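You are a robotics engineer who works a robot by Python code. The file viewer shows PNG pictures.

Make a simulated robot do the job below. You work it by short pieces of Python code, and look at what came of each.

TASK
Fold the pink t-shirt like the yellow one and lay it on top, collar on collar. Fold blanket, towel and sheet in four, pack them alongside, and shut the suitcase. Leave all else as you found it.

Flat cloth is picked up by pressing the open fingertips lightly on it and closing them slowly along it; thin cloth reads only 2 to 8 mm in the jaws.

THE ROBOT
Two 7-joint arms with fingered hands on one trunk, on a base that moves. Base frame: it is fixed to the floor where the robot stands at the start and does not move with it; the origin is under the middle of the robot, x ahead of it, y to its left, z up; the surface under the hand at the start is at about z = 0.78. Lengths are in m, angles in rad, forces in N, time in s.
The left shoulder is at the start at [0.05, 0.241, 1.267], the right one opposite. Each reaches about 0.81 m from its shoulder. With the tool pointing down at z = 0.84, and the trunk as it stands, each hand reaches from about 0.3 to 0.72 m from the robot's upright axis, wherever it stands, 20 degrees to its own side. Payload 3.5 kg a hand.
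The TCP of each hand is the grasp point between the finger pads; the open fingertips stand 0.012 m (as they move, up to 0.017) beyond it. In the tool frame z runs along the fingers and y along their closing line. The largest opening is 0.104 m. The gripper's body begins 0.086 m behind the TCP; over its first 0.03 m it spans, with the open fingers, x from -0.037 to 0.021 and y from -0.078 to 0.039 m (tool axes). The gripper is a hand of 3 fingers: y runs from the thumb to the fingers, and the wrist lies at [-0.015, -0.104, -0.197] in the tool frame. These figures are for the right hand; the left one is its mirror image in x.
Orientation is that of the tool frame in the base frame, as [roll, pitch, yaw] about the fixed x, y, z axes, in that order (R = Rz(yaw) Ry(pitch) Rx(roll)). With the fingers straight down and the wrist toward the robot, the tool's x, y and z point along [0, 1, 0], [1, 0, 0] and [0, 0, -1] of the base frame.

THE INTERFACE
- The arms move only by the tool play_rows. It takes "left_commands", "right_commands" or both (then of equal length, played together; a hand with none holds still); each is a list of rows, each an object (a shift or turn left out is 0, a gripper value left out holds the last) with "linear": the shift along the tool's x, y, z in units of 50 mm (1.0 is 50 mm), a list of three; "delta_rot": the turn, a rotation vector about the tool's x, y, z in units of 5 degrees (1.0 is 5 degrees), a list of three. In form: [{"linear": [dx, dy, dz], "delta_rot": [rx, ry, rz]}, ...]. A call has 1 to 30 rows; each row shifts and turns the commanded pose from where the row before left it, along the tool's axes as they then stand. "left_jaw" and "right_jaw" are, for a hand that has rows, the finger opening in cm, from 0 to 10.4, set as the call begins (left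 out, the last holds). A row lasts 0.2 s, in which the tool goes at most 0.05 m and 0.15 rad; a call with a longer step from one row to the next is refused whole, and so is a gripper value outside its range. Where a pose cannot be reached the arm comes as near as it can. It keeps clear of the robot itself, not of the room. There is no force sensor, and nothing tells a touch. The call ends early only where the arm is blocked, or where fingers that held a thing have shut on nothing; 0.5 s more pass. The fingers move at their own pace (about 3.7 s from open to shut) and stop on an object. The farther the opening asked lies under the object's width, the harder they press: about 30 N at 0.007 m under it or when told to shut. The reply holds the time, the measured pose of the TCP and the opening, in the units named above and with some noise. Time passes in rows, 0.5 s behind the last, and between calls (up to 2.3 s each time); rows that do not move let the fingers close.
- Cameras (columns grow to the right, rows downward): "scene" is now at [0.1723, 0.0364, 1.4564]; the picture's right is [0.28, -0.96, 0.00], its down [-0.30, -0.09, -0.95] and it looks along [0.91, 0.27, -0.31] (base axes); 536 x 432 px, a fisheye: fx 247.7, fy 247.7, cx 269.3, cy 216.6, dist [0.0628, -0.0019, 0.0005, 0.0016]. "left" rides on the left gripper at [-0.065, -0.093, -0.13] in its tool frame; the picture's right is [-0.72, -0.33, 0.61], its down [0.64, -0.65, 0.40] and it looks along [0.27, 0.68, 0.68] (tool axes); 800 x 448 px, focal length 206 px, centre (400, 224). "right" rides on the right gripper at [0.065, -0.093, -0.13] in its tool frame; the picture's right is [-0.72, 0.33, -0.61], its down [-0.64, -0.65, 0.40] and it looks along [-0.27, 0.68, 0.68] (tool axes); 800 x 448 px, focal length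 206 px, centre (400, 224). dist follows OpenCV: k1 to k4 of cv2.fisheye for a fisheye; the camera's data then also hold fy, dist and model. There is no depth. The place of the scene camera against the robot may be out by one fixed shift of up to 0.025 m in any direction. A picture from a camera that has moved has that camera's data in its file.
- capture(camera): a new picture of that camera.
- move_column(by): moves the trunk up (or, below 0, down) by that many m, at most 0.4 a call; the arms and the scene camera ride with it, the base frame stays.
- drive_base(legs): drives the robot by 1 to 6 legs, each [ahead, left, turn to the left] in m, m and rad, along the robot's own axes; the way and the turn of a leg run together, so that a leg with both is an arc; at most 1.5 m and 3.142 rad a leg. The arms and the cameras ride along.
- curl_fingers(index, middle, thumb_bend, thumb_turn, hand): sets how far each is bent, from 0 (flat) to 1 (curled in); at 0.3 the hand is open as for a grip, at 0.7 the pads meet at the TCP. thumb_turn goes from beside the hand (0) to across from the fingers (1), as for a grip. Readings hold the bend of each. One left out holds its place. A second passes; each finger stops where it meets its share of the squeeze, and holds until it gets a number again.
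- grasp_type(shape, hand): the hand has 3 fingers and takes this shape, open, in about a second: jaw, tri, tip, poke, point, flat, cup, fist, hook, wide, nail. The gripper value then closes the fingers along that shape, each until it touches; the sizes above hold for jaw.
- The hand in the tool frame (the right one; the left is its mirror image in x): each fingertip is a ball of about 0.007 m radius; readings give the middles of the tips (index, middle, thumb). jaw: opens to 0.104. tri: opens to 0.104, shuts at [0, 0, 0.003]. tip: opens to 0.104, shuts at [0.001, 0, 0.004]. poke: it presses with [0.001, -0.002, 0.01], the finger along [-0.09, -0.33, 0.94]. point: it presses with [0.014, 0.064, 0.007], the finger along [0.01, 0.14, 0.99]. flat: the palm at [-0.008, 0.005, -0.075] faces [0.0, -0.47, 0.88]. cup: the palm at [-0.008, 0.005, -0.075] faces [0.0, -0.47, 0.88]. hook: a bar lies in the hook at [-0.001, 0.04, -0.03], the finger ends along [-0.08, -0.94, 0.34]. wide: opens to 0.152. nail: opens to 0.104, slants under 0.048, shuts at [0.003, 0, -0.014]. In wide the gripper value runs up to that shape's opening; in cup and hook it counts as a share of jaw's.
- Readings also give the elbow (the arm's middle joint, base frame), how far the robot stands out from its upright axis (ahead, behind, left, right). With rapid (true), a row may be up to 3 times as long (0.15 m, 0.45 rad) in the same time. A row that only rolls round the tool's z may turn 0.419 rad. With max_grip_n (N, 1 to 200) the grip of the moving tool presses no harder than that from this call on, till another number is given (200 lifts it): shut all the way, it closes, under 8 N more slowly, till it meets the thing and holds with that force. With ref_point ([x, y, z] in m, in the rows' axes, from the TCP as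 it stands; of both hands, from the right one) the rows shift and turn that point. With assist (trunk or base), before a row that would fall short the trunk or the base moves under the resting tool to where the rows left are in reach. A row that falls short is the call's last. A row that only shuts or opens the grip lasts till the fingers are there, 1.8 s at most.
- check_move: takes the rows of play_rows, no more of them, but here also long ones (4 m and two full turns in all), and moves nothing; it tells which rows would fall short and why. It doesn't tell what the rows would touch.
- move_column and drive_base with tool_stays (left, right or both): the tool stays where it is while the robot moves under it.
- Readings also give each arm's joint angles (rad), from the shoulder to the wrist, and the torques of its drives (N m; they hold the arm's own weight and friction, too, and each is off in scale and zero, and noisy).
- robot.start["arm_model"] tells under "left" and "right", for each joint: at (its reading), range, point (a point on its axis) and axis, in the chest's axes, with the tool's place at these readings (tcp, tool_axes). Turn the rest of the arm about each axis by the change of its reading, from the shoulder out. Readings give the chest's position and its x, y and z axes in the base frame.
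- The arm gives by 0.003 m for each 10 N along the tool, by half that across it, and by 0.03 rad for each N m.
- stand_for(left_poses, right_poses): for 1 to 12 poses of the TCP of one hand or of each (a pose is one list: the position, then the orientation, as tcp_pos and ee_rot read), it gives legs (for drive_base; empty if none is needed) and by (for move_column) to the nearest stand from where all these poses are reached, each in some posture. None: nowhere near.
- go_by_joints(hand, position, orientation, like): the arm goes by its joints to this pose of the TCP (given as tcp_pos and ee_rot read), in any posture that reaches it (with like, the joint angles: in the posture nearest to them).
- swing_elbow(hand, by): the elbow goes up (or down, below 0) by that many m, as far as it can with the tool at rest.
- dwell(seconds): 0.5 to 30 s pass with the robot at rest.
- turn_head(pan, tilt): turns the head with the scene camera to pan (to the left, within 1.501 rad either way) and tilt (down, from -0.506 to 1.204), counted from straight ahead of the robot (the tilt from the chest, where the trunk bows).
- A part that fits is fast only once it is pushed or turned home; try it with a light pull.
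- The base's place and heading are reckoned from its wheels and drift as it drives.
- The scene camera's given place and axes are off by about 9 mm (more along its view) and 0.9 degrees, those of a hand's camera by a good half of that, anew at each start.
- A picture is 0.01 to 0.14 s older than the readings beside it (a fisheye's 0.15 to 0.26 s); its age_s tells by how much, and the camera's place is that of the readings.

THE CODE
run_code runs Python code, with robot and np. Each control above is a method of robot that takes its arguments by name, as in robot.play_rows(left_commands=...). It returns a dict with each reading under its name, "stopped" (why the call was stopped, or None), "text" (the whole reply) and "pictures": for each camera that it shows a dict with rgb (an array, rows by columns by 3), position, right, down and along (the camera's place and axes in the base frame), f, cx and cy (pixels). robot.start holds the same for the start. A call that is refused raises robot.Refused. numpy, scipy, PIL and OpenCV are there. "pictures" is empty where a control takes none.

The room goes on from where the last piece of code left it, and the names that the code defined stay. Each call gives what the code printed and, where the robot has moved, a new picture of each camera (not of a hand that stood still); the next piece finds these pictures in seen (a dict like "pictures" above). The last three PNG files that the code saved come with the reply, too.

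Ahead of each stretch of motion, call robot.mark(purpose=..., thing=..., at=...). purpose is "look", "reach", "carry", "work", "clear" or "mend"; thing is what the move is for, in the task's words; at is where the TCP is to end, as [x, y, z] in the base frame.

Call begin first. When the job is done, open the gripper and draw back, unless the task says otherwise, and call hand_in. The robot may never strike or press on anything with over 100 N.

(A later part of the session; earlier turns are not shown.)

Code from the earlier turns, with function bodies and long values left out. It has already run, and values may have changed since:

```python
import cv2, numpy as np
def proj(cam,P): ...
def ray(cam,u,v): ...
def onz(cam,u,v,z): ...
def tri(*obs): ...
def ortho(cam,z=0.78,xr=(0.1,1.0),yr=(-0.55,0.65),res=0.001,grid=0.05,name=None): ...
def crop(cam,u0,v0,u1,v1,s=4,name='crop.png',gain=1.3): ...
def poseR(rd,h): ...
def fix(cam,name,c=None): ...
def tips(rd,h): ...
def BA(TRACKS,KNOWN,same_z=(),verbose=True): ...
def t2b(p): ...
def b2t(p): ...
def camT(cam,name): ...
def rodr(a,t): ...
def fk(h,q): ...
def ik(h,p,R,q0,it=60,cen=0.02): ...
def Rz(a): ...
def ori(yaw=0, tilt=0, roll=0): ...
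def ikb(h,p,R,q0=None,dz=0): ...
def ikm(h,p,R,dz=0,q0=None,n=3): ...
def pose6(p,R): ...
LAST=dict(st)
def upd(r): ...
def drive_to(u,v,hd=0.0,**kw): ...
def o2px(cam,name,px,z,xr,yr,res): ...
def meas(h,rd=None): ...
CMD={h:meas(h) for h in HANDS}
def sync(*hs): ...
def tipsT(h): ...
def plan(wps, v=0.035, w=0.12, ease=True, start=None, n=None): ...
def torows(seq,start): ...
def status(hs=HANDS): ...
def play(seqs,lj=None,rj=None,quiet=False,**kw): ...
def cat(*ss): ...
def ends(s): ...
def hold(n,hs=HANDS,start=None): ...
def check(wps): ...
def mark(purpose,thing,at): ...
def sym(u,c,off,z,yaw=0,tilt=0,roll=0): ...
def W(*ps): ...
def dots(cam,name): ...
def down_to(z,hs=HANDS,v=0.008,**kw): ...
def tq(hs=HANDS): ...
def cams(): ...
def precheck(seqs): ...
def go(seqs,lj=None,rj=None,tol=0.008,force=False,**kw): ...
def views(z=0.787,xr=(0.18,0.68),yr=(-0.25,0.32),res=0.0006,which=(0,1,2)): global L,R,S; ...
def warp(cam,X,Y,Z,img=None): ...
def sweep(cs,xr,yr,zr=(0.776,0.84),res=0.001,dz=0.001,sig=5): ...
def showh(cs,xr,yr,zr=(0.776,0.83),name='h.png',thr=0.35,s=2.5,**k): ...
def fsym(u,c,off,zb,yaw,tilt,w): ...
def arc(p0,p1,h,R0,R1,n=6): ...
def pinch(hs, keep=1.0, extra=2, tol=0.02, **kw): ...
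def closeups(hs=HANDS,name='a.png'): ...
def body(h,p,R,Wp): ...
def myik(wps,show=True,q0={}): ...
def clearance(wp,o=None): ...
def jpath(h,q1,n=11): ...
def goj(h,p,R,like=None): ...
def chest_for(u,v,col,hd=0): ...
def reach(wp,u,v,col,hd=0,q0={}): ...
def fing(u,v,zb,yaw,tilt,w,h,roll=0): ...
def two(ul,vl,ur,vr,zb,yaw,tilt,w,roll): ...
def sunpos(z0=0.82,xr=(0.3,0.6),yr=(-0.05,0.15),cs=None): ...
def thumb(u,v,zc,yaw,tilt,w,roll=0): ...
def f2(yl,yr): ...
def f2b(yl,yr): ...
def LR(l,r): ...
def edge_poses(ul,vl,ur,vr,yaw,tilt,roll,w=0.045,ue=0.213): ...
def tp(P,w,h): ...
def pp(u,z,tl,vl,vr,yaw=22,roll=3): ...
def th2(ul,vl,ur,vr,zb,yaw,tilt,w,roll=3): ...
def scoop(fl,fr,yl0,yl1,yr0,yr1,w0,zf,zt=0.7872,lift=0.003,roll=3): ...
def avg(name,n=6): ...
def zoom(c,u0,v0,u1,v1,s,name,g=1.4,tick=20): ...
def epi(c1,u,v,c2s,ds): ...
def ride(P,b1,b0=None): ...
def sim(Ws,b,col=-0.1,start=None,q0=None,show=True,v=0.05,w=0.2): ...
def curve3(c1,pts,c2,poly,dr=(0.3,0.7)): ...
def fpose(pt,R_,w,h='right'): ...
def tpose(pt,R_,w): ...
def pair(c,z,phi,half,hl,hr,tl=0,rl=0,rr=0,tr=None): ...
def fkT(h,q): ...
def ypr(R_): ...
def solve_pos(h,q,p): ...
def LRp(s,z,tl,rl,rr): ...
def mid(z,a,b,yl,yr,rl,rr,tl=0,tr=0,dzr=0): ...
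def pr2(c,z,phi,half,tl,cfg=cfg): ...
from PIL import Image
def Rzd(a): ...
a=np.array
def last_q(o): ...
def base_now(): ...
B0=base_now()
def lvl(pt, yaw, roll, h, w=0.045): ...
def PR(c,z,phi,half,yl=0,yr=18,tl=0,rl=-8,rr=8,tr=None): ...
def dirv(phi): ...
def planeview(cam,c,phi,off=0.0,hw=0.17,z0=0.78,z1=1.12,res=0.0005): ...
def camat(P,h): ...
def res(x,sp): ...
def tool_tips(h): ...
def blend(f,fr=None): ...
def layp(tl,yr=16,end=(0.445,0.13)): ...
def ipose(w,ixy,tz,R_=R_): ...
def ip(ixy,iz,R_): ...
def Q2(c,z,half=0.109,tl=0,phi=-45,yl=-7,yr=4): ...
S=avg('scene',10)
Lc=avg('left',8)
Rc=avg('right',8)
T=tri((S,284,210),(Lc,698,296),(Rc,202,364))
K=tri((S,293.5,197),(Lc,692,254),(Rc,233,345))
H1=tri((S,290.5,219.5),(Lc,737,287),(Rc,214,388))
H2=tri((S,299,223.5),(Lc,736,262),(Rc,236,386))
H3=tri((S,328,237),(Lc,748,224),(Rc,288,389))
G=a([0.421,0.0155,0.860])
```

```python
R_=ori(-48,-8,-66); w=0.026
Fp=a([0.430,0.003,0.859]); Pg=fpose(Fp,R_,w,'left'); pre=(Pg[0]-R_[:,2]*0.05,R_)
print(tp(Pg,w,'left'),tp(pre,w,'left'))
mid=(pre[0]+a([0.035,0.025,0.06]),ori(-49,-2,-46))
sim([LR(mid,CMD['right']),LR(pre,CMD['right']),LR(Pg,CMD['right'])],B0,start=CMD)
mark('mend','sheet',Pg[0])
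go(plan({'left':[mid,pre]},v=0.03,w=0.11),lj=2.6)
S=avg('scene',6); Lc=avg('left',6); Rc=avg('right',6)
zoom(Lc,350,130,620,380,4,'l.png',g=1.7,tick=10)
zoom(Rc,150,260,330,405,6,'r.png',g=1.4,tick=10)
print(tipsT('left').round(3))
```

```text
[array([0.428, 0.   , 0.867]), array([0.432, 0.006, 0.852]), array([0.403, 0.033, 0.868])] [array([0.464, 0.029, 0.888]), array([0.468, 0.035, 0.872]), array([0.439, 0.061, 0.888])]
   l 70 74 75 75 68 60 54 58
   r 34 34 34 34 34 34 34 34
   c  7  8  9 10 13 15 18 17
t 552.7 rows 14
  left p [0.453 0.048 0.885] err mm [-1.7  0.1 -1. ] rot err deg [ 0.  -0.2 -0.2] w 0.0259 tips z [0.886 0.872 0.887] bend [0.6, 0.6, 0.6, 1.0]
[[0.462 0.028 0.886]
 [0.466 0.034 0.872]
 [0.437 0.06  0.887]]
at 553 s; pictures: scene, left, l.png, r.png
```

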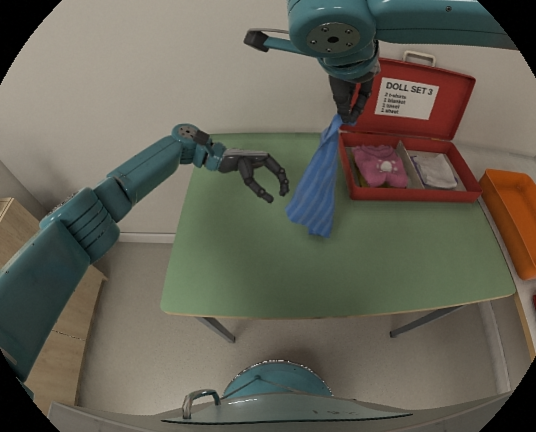

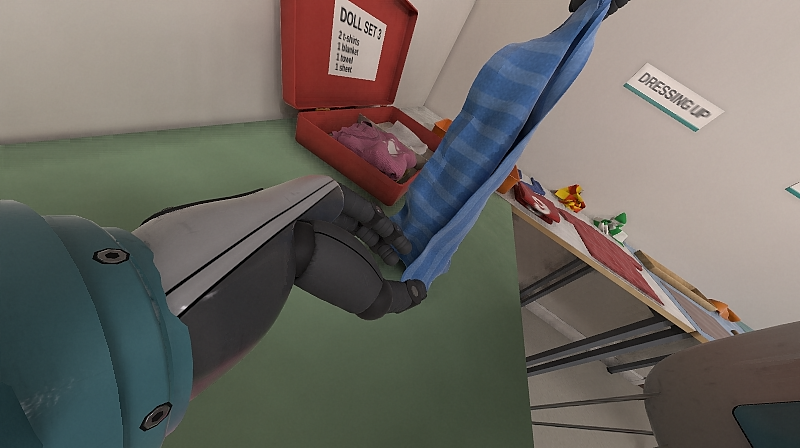

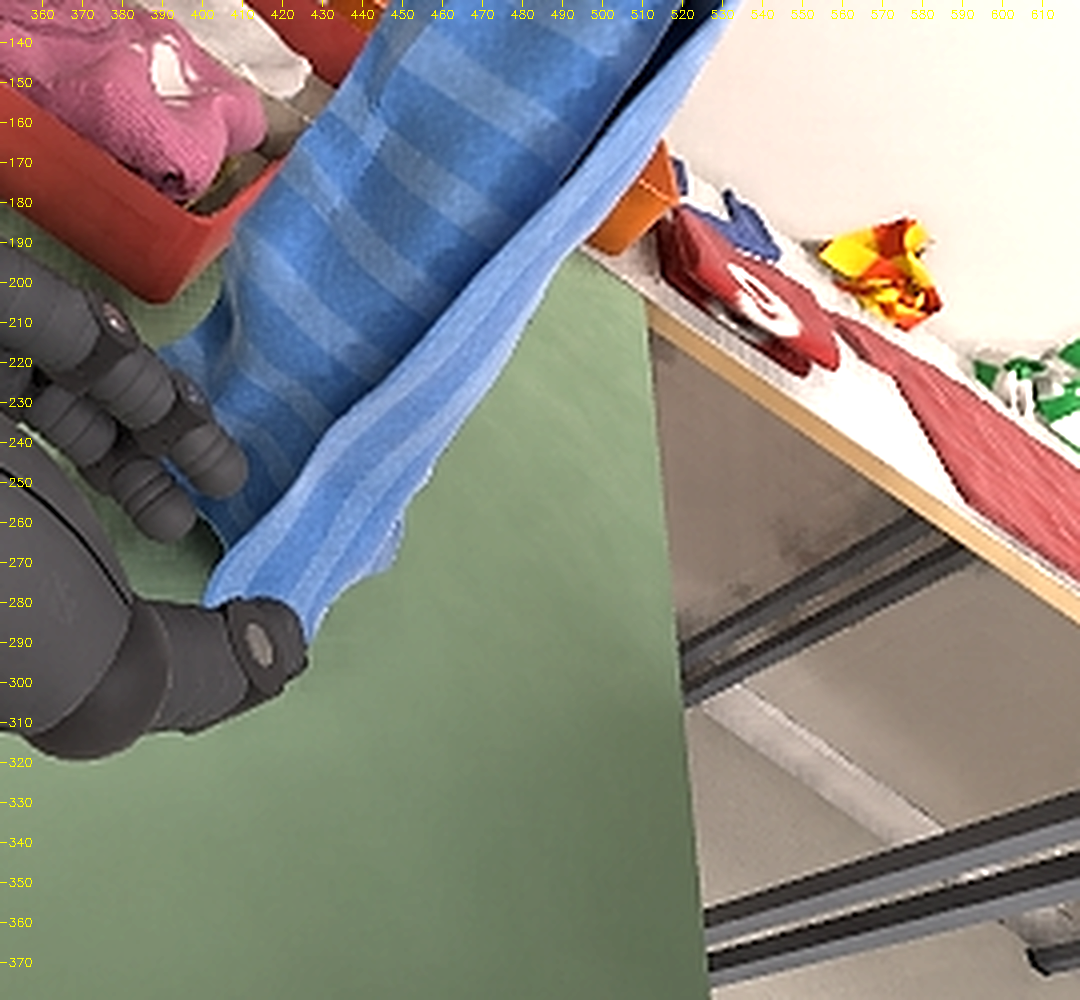

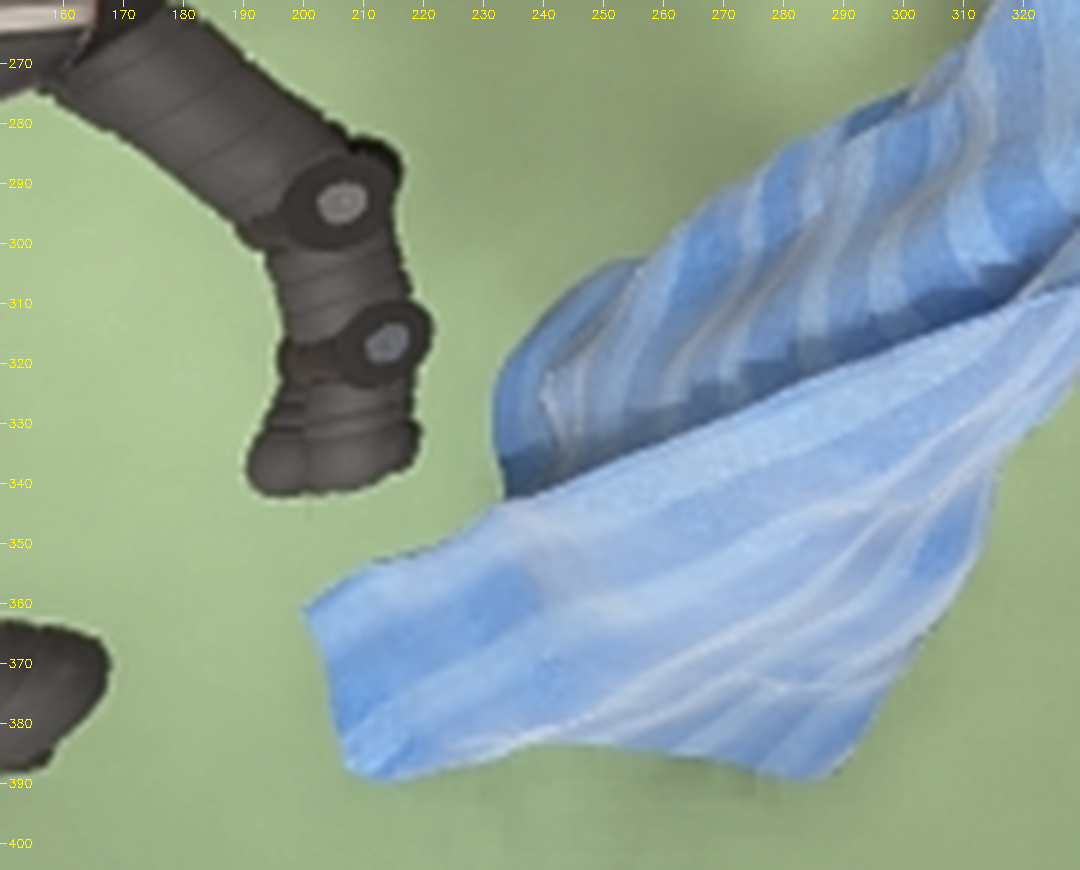

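```python
T=tri((Lc,401,281),(Rc,200.5,361)); print('T',T,proj(S,T[0]))
print('edge1',tri((Lc,404,272),(Rc,209,354)))
print('edge2',tri((Lc,430,236),(Rc,233,343)))
print('hem2',tri((Lc,425,292),(Rc,208,388)))
print('M',tri((Lc,389,218),(Rc,255,303)))
for l in ((392,247),(400,258),(405,268)):
    print(l); epi(Lc,*l,[Rc],[0.19,0.2,0.21,0.22,0.23])
for k in (0.05,0.035,0.02,0.01,0):
    t_=a(tp((Pg[0]-R_[:,2]*k,R_),w,'left')); print(k,t_.round(3).tolist(),proj(Lc,t_).round(0).tolist(),proj(Rc,t_).round(0).tolist())
```

```text
T (array([0.443, 0.033, 0.848]), [0.0, 0.0]) [283.923 207.29 ]
edge1 (array([0.446, 0.028, 0.856]), [0.0006, 0.0006])
edge2 (array([0.447, 0.013, 0.899]), [0.0006, 0.0006])
hem2 (array([0.416, 0.025, 0.847]), [0.0, 0.0])
M (array([ 0.491, -0.011,  0.87 ]), [0.0001, 0.0001])
(392, 247)
   0.19 [0.47  0.031 0.877] [array([208.9, 327.5])]
   0.2 [0.47  0.024 0.87 ] [array([216.8, 327.5])]
   0.21 [0.47  0.017 0.863] [array([224.2, 327.5])]
   0.22 [0.47  0.01  0.856] [array([231.1, 327.4])]
   0.23 [0.47  0.003 0.849] [array([237.4, 327.4])]
(400, 258)
   0.19 [0.458 0.034 0.875] [array([203.5, 340.9])]
   0.2 [0.457 0.027 0.868] [array([211.6, 341. ])]
   0.21 [0.457 0.02  0.861] [array([219.1, 341.1])]
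   0.22 [0.456 0.013 0.854] [array([226.1, 341.3])]
   0.23 [0.456 0.006 0.846] [array([232.6, 341.4])]
(405, 268)
   0.19 [0.449 0.038 0.872] [array([196.9, 352.1])]
   0.2 [0.448 0.031 0.865] [array([205.1, 352.4])]
   0.21 [0.447 0.025 0.858] [array([212.8, 352.6])]
   0.22 [0.446 0.018 0.85 ] [array([219.9, 352.8])]
   0.23 [0.445 0.011 0.843] [array([226.5, 353. ])]
0.05 [[0.464, 0.029, 0.888], [0.468, 0.034, 0.872], [0.439, 0.061, 0.888]] [[403.0, 242.0], [390.0, 254.0], [415.0, 285.0]] [[213.0, 330.0], [204.0, 332.0], [160.0, 371.0]]
0.035 [[0.454, 0.02, 0.882], [0.457, 0.026, 0.866], [0.428, 0.053, 0.882]] [[413.0, 248.0], [400.0, 259.0], [425.0, 289.0]] [[222.0, 340.0], [213.0, 342.0], [172.0, 382.0]]
0.02 [[0.443, 0.012, 0.876], [0.446, 0.017, 0.86], [0.417, 0.044, 0.876]] [[421.0, 253.0], [409.0, 263.0], [435.0, 292.0]] [[231.0, 350.0], [222.0, 351.0], [184.0, 393.0]]
0.01 [[0.436, 0.006, 0.872], [0.439, 0.012, 0.856], [0.41, 0.038, 0.872]] [[427.0, 256.0], [415.0, 265.0], [440.0, 294.0]] [[236.0, 356.0], [227.0, 357.0], [191.0, 399.0]]
0 [[0.428, 0.0, 0.867], [0.432, 0.006, 0.852], [0.403, 0.033, 0.868]] [[432.0, 258.0], [420.0, 268.0], [446.0, 296.0]] [[242.0, 363.0], [233.0, 363.0], [198.0, 406.0]]
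at 553 s; pictures: none, as the robot has not moved
```

```python
Pg2=(Pg[0]+a([0.001,-0.0015,0.0]),R_); mid=(Pg[0]-R_[:,2]*0.025+a([0.001,-0.003,0]),R_)
go(plan({'left':[mid,Pg2]},v=0.012))
Lc=avg('left',4); Rc=avg('right',4)
zoom(Lc,350,170,520,330,6,'l.png',g=1.7,tick=10)
zoom(Rc,150,280,330,425,6,'r.png',g=1.4,tick=10)
```

```text
t 554.4 rows 7
  left p [0.418 0.017 0.865] err mm [-1.7 -0.1 -1.2] rot err deg [ 0.1 -0.2 -0.2] w 0.0259 tips z [0.866 0.852 0.867] bend [0.6, 0.6, 0.6, 1.0]
at 555 s; pictures: scene, left, l.png, r.png
```

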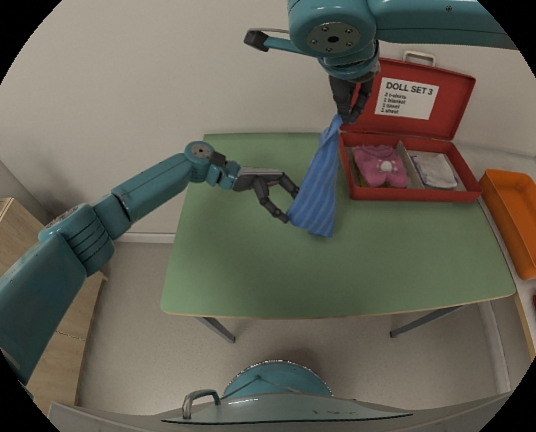

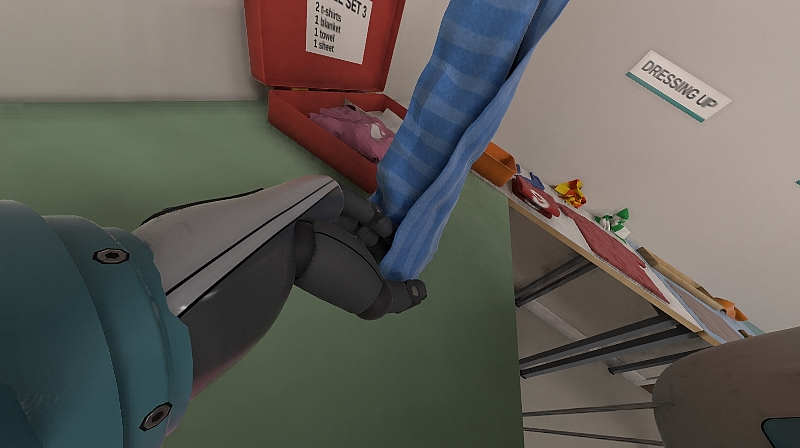

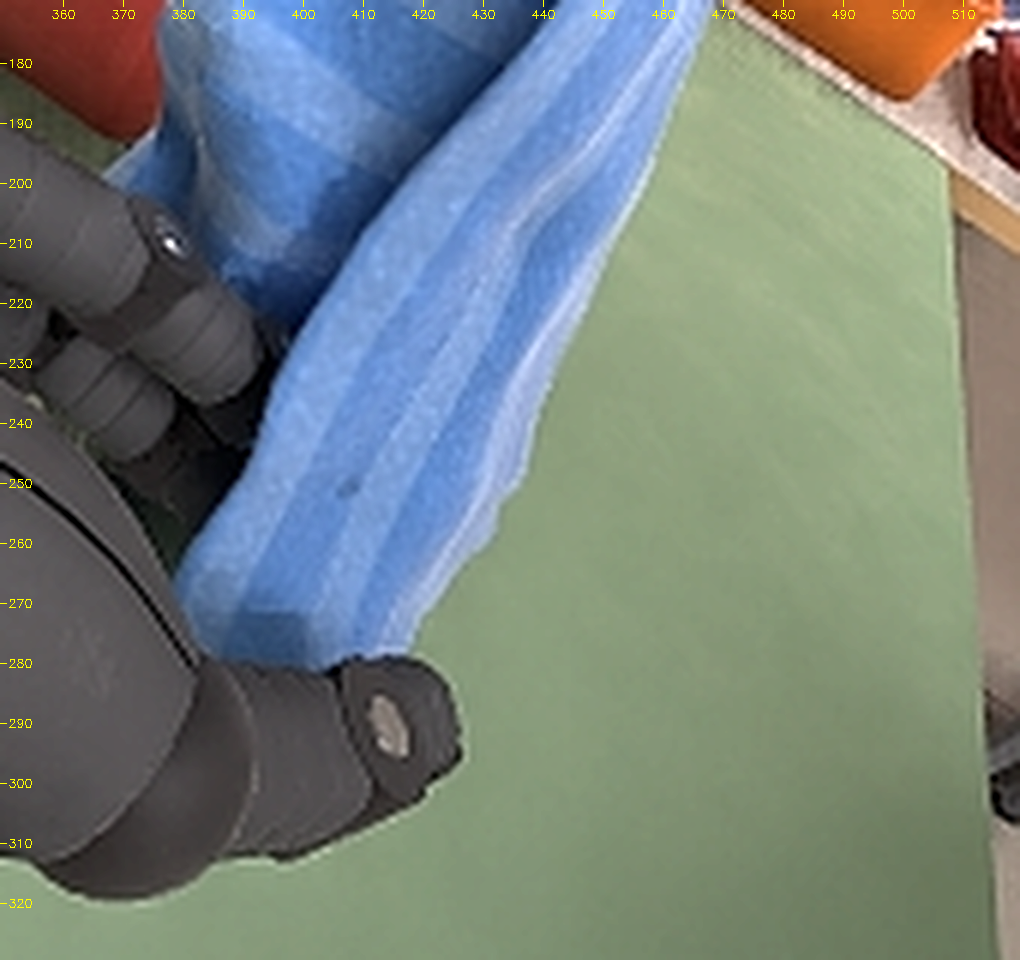

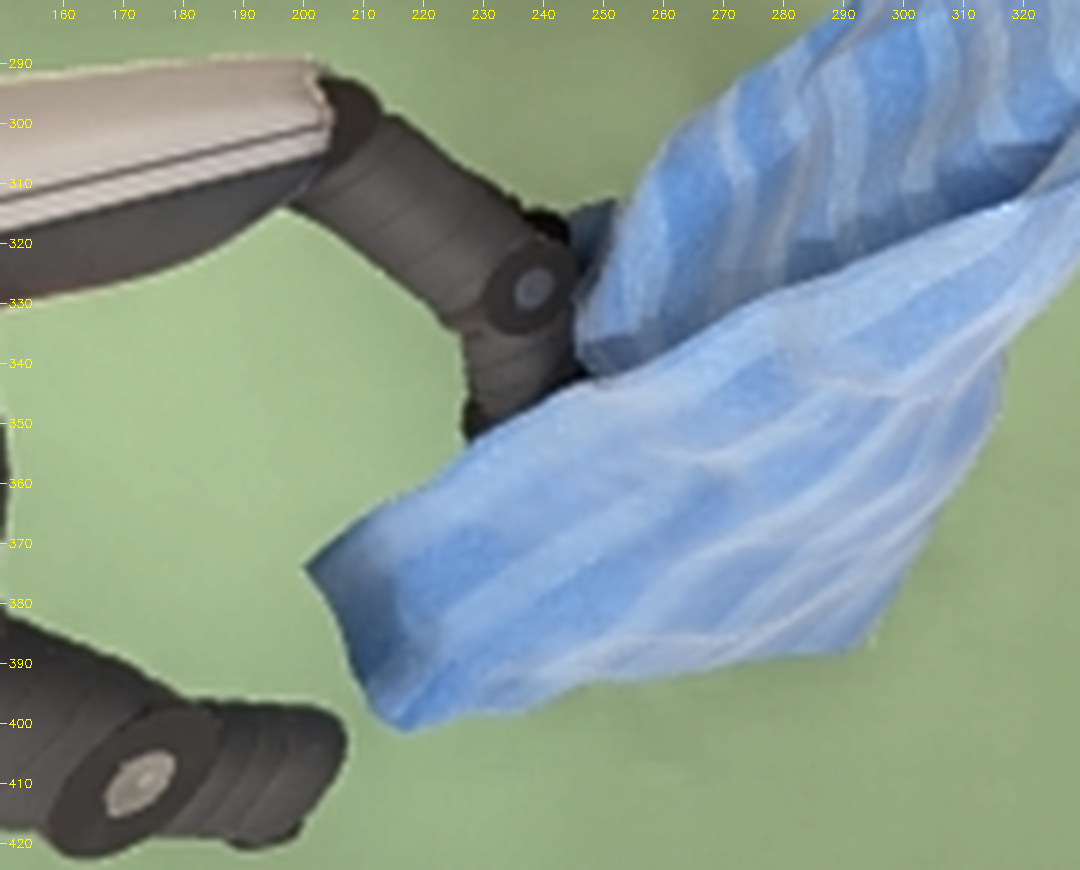

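```python
p,R=CMD['left']
for nm,l,r in (('T',(378,268),(200,374)),('edge',(408,210),(249,344))):
    q,e=tri((Lc,*l),(Rc,*r)); print(nm,q.round(3),e,((q-p)@R).round(3))
q,e=tri((S,284.5,214),(Rc,200,374)); print(q.round(3),e,((q-p)@R).round(3))
q=onz(Rc,217,401,0.845); print(q.round(3),((q-p)@R).round(3))
go(hold(7,('left',)),lj=0,max_grip_n=20)
print(LAST['left_fingertips'])
Lc=avg('left',4); Rc=avg('right',4)
zoom(Lc,350,170,520,330,6,'l.png',g=1.7,tick=10)
zoom(Rc,150,280,330,425,6,'r.png',g=1.4,tick=10)
```

```text
T [0.432 0.033 0.86 ] [0.0023, 0.0023] [ 0.014 -0.003 -0.015]
edge [ 0.441 -0.     0.9  ] [0.0001, 0.0001] [-0.032  0.022 -0.019]
[0.432 0.032 0.839] [0.0, 0.0] [ 0.032  0.001 -0.005]
[0.401 0.017 0.845] [ 0.015 -0.009  0.022]
t 557.8 rows 7
  left p [0.419 0.018 0.865] err mm [-1.3  0.3 -1. ] rot err deg [ 0.  -0.2 -0.1] w 0.0 tips z [0.869 0.852 0.865] bend [0.7, 0.71, 0.7, 1.0]
[[-0.0067, 0.0011, 0.0044], [0.0131, -0.0007, 0.0038], [-0.0003, -0.0077, 0.0047]]
at 558 s; pictures: scene, left, l.png, r.png
```

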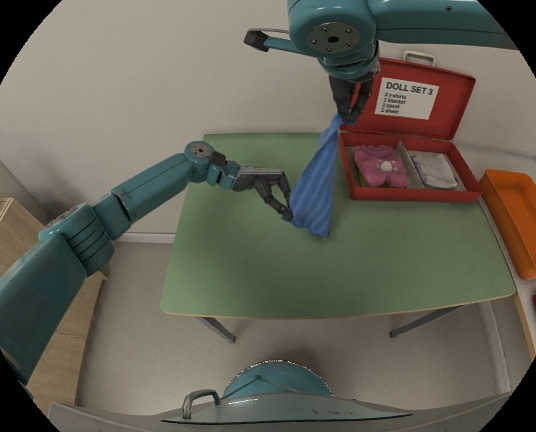

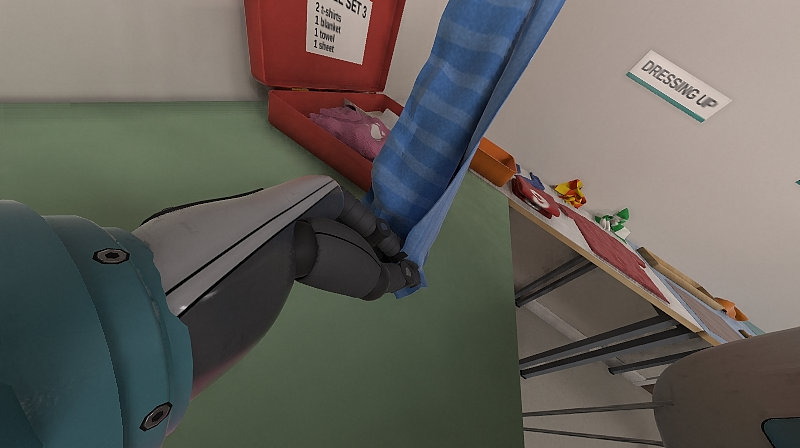

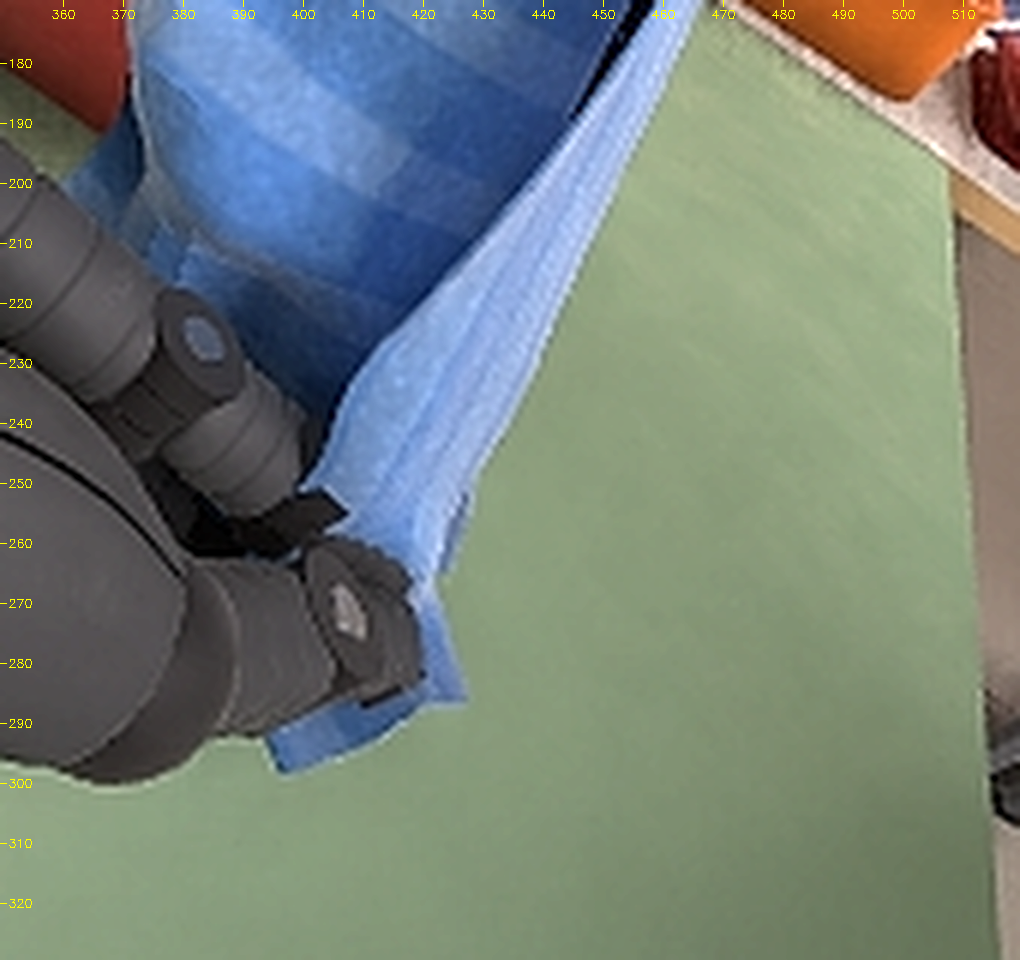

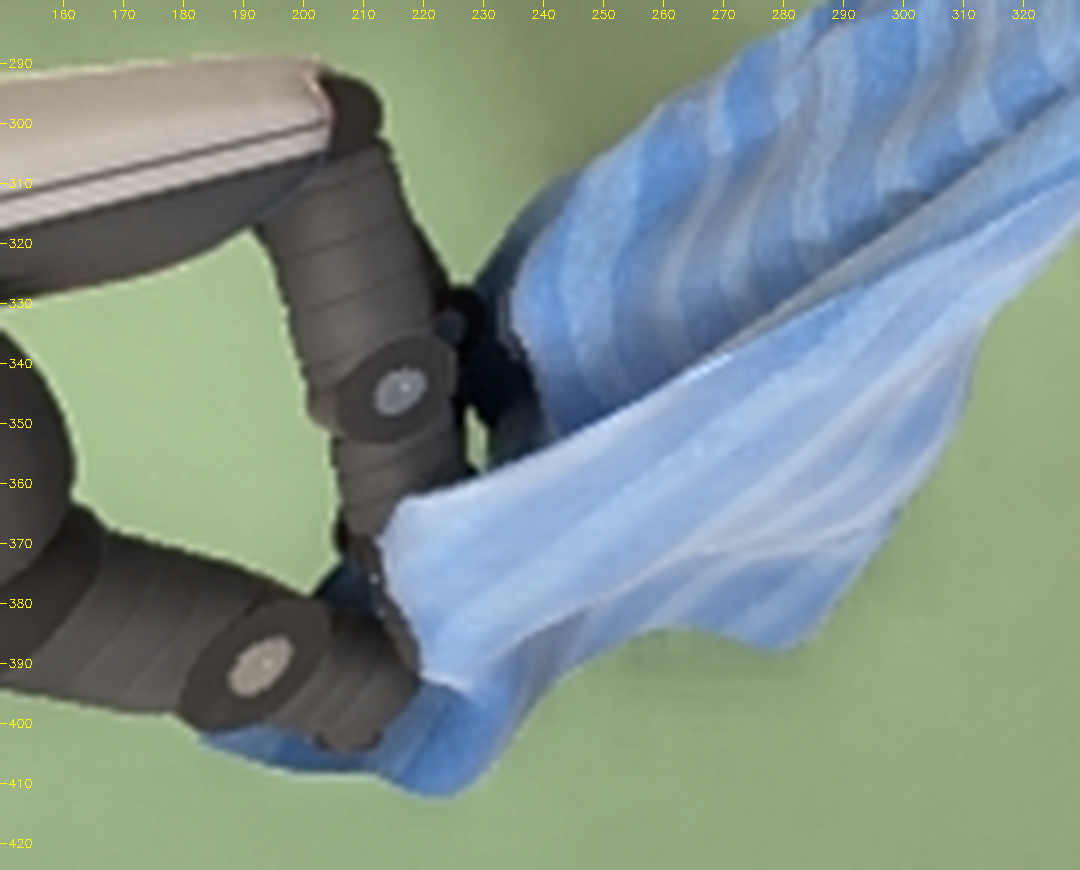

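```python
p,R=CMD['left']; d=(CMD['right'][0]-p); print((d@R/np.linalg.norm(d)).round(2),np.linalg.norm(d))
f=a([0.707,0.707]); C0=a([0.465,0.085])
def Q3(s,z,half=0.112,yl=40,yr=-5,tl=0,tr=8,rl=-5,rr=0,C0=C0,phi=45):
    f=dirv(phi); n=a([-f[1],f[0]]); c=C0+s*f
    return LR((a([*(c+half*n),z]),ori(yl,tl,rl)),(a([*(c-half*n),z]),ori(yr,tr,rr)))
E=Q3(0.0,1.06)
Ws=[blend(f_) for f_ in (0.17,0.34,0.5,0.67,0.84,1.0)]
for x in Ws: print(x['left'][0].round(3),x['right'][0].round(3),np.linalg.norm(x['left'][0]-x['right'][0]).round(3))
o=sim(Ws,B0,start=CMD)
for yr,tr,rr in ((-5,8,0),(-15,10,8),(5,5,0)):
    kw=dict(yr=yr,tr=tr,rr=rr)
    layf=[Q3(-0.01,1.02,**kw),Q3(-0.065,0.965,**kw),Q3(-0.135,0.905,**kw),Q3(-0.09,0.895,**kw),Q3(-0.04,0.85,**kw),Q3(-0.012,0.803,**kw)]
    sim(layf,B0,start=E,q0=last_q(o))
```

```text
[-0.93  0.23 -0.29] 0.23138494253582115
[0.409 0.049 0.899] [ 0.477 -0.058  1.089] 0.229
[0.4   0.078 0.933] [ 0.496 -0.05   1.093] 0.226
[0.393 0.103 0.966] [ 0.511 -0.04   1.091] 0.224
[0.388 0.127 0.999] [ 0.525 -0.028  1.085] 0.224
[0.385 0.148 1.031] [ 0.536 -0.012  1.073] 0.224
[0.386 0.164 1.06 ] [0.544 0.006 1.06 ] 0.224
   l 70 90 68 52 41 35 33 36 34
   r 34 39 45 50 56 62 67 65 63
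   c 15 13 11  9  8  7  6  5  3
   l 37 34 28 14 17 29 34 36
   r 62 56 50 43 43 45 44 43
   c  3  3  3  3  3  3  3  3
   l 37 35 33 21 12 21 30 34 37
   r 63 58 53 46 40 43 44 44 42
   c  2  2  2  2  2  2  2  2  2
   l 37 34 29 15 17 28 34 36
   r 65 60 54 47 48 49 49 48
   c  4  4  4  4  4  4  4  4
at 558 s; pictures: none, as the robot has not moved
```

```python
for phi,C0,yl,yr,rl,rr in ((40,(0.48,0.10),25,0,0,0),(40,(0.48,0.10),20,5,0,3),(35,(0.485,0.10),20,0,0,3)):
    kw=dict(phi=phi,C0=a(C0),yl=yl,yr=yr,rl=rl,rr=rr,tr=8)
    E=Q3(0.0,1.06,**kw); Ws=[blend(f_) for f_ in (0.17,0.34,0.5,0.67,0.84,1.0)]
    print(phi,yl,yr); o=sim(Ws,B0,start=CMD)
    layf=[Q3(-0.01,1.02,**kw),Q3(-0.065,0.965,**kw),Q3(-0.135,0.905,**kw),Q3(-0.09,0.895,**kw),Q3(-0.04,0.85,**kw),Q3(-0.012,0.803,**kw)]
    sim(layf,B0,start=E,q0=last_q(o))
```

```text
40 25 0
   l 69 87 77 62 51 44 41 41 41
   r 34 40 46 52 59 65 67 66 63
   c 15 13 11  9  8  7  6  5  5
   l 39 32 28 27 29 34 38 34
   r 64 58 53 46 46 47 47 45
   c  5  5  5  5  5  5  5  5
40 20 5
   l 71 91 72 57 47 42 40 43
   r 36 43 52 60 69 70 71 70
   c 15 12 10  9  8  7  6  5
   l 36 30 25 24 26 32 40 34
   r 66 61 55 45 50 51 50 49
   c  5  5  5  5  5  5  5  5
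35 20 0
   l 70 90 74 60 51 45 44 47
   r 35 42 49 57 65 69 70 69
   c 15 12 10  9  8  7  6  4
   l 40 32 25 21 24 32 41 35
   r 65 60 54 42 48 49 48 47
   c  4  4  4  4  4  4  4  4
at 558 s; pictures: none, as the robot has not moved
```

```python
KW=dict(phi=40,C0=a((0.48,0.10)),yl=25,yr=0,rl=0,rr=0,tr=8)
E=Q3(0.0,1.06,**KW); Ws=[blend(f_) for f_ in (0.17,0.34,0.5,0.67,0.84,1.0)]
mark('work','sheet',E['left'][0])
go(plan(W(*Ws),v=0.02,w=0.09))
print(LAST['left_fingertips'],LAST['right_fingertips'])
S=avg('scene',6); Lc=avg('left',4); Rc=avg('right',4)
im=np.hstack([planeview(c,KW['C0'],40,z1=1.10,res=0.0008) for c in (S,Lc,Rc)]); Image.fromarray(im).save('pv.png')
zoom(S,150,60,370,260,5,'s.png')
```

```text
t 562.4 rows 21
  left p [0.406 0.186 1.059] err mm [-1.9  0.6 -1.1] rot err deg [ 0.1 -0.2 -0.2] w 0.0 tips z [1.054 1.056 1.055] bend [0.7, 0.72, 0.7, 1.0]
  right p [0.551 0.014 1.06 ] err mm [-1.1  0.   0.2] rot err deg [ 0.1 -0.1  0.1] w 0.0 tips z [1.058 1.056 1.057] bend [0.72, 0.71, 0.7, 1.0]
[[-0.0067, 0.0011, 0.0044], [0.012, -0.0024, 0.0024], [-0.0009, -0.0078, 0.0043]] [[0.0053, -0.0024, 0.0022], [-0.0116, 0.001, 0.0049], [-0.0032, -0.0049, 0.0021]]
at 563 s; pictures: scene, right, left, pv.png, s.png
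```

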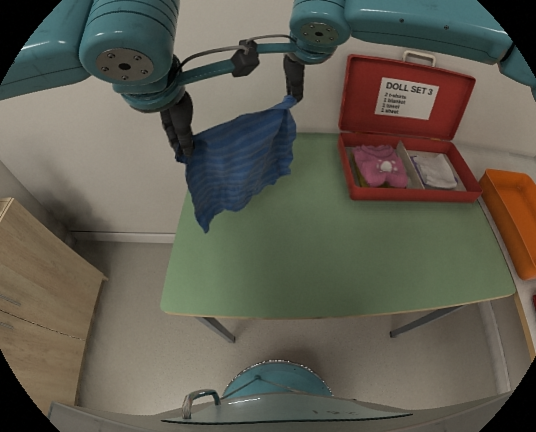

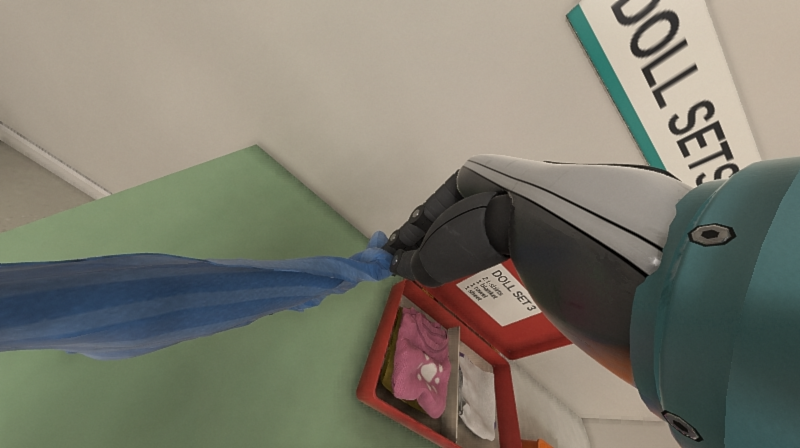

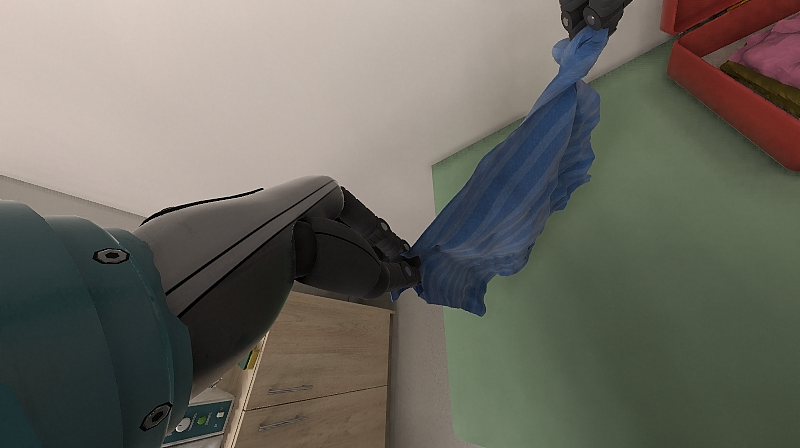

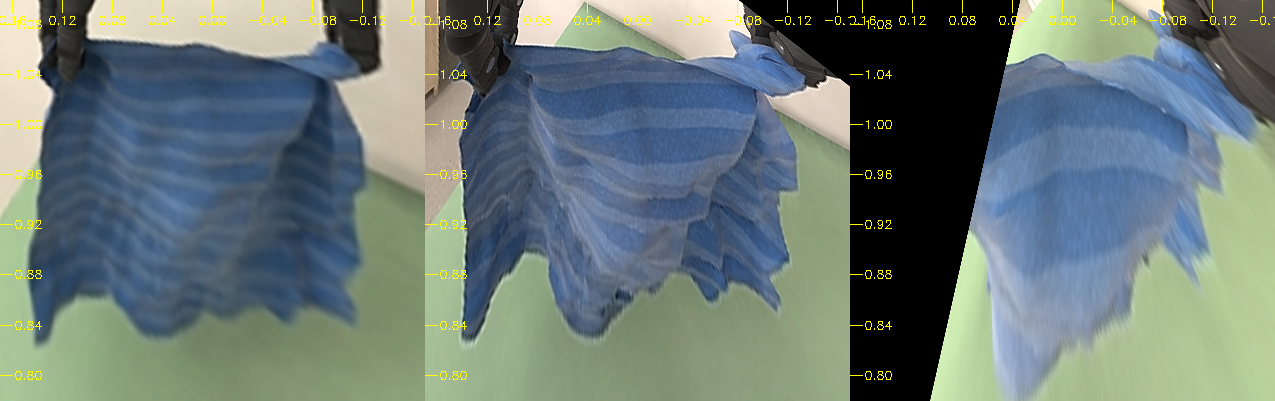

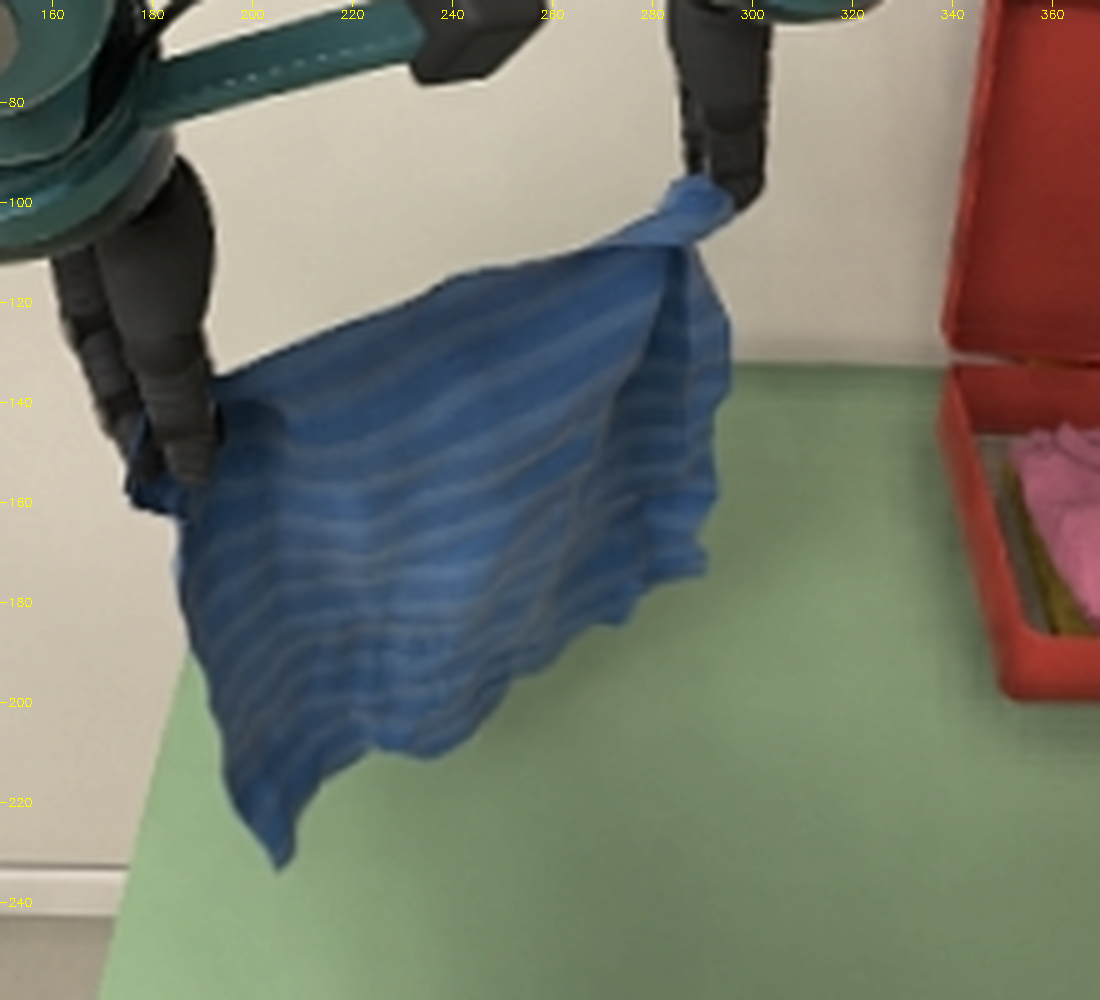

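```python
L=[Q3(0.025,1.04,**KW),Q3(0.015,1.012,**KW),Q3(-0.03,0.975,**KW),Q3(-0.085,0.935,**KW),Q3(-0.135,0.905,**KW)]
sim(L,B0,start=CMD)
go(plan(W(*L),v=0.018,w=0.09))
S=avg('scene',6); Lc=avg('left',4); Rc=avg('right',4)
ims=[ortho(c,0.785,(0.24,0.64),(-0.14,0.30),0.0008) for c in (Lc,Rc)]; Image.fromarray(np.hstack(ims)).save('o.png')
zoom(S,170,150,370,310,5,'s.png')
```

```text
l 43 41 34 30 28 27
   r 56 63 60 56 51 44
   c  5  5  5  5  5  5
t 567.1 rows 17
  left p [0.303 0.1   0.903] err mm [-1.1  1.  -1.7] rot err deg [-0.  -0.2 -0.2] w 0.0 tips z [0.899 0.901 0.899] bend [0.7, 0.72, 0.7, 1.0]
  right p [ 0.448 -0.073  0.905] err mm [-1.  -0.2 -0.2] rot err deg [ 0.1 -0.1  0.1] w 0.0 tips z [0.902 0.9   0.902] bend [0.72, 0.71, 0.7, 1.0]
at 567 s; pictures: scene, right, left, o.png, s.png
```

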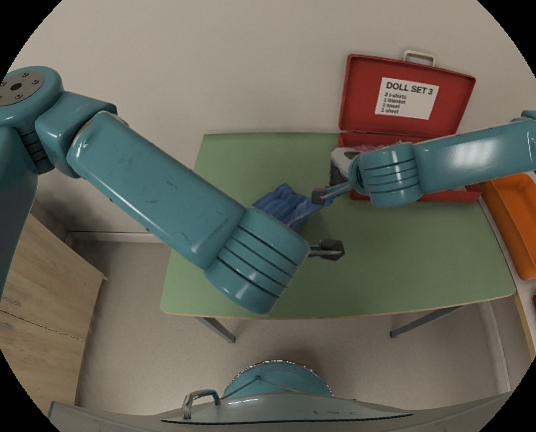

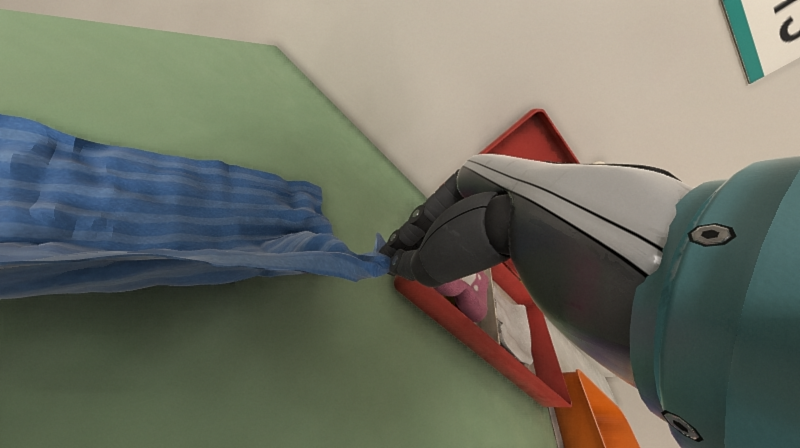

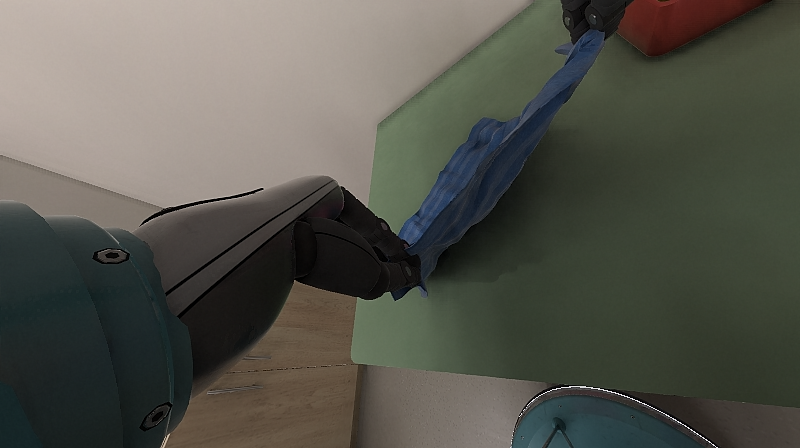

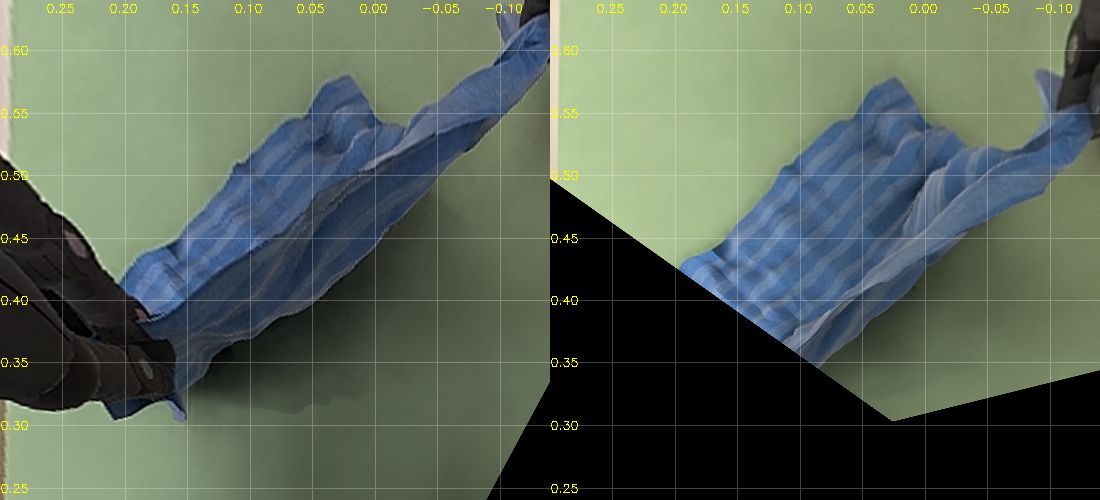

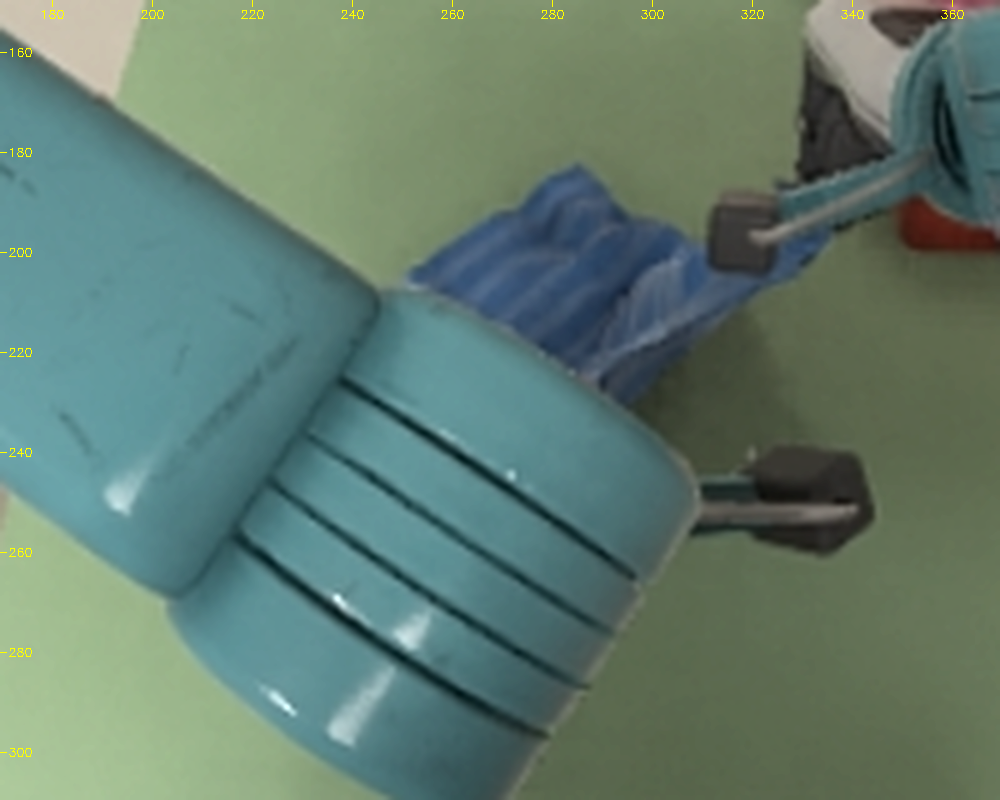

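```python
KW2=dict(KW); nn=a([-0.643,0.766]); KW2['C0']=KW['C0']+nn*0.005
L=[Q3(-0.09,0.897,**KW),Q3(-0.045,0.873,**KW2),Q3(-0.006,0.825,**KW2)]
sim(L+[Q3(0.01,0.80,**KW2)],B0,start=CMD)
go(plan(W(*L),v=0.016,w=0.09))
S=avg('scene',6); Lc=avg('left',6); Rc=avg('right',6)
ims=[ortho(c,0.785,(0.24,0.64),(-0.14,0.30),0.0008) for c in (Lc,Rc)]; Image.fromarray(np.hstack(ims)).save('o.png')
zoom(Rc,0,150,430,430,2.6,'r.png',g=1.6)
zoom(Lc,350,0,720,380,2.6,'l.png',g=1.9)
```

```text
l 31 36 41 36
   r 49 50 49 47
   c  5  5  5  5
t 570.2 rows 13
  left p [0.399 0.186 0.824] err mm [-1.1  0.5 -1. ] rot err deg [-0.1 -0.1 -0.2] w 0.0 tips z [0.82  0.822 0.82 ] bend [0.7, 0.72, 0.7, 1.0]
  right p [0.543 0.014 0.825] err mm [-0.8  0.1  0.2] rot err deg [ 0.1 -0.1  0.1] w 0.0 tips z [0.823 0.821 0.822] bend [0.72, 0.71, 0.7, 1.0]
at 570 s; pictures: scene, right, left, o.png, r.png, l.png
```

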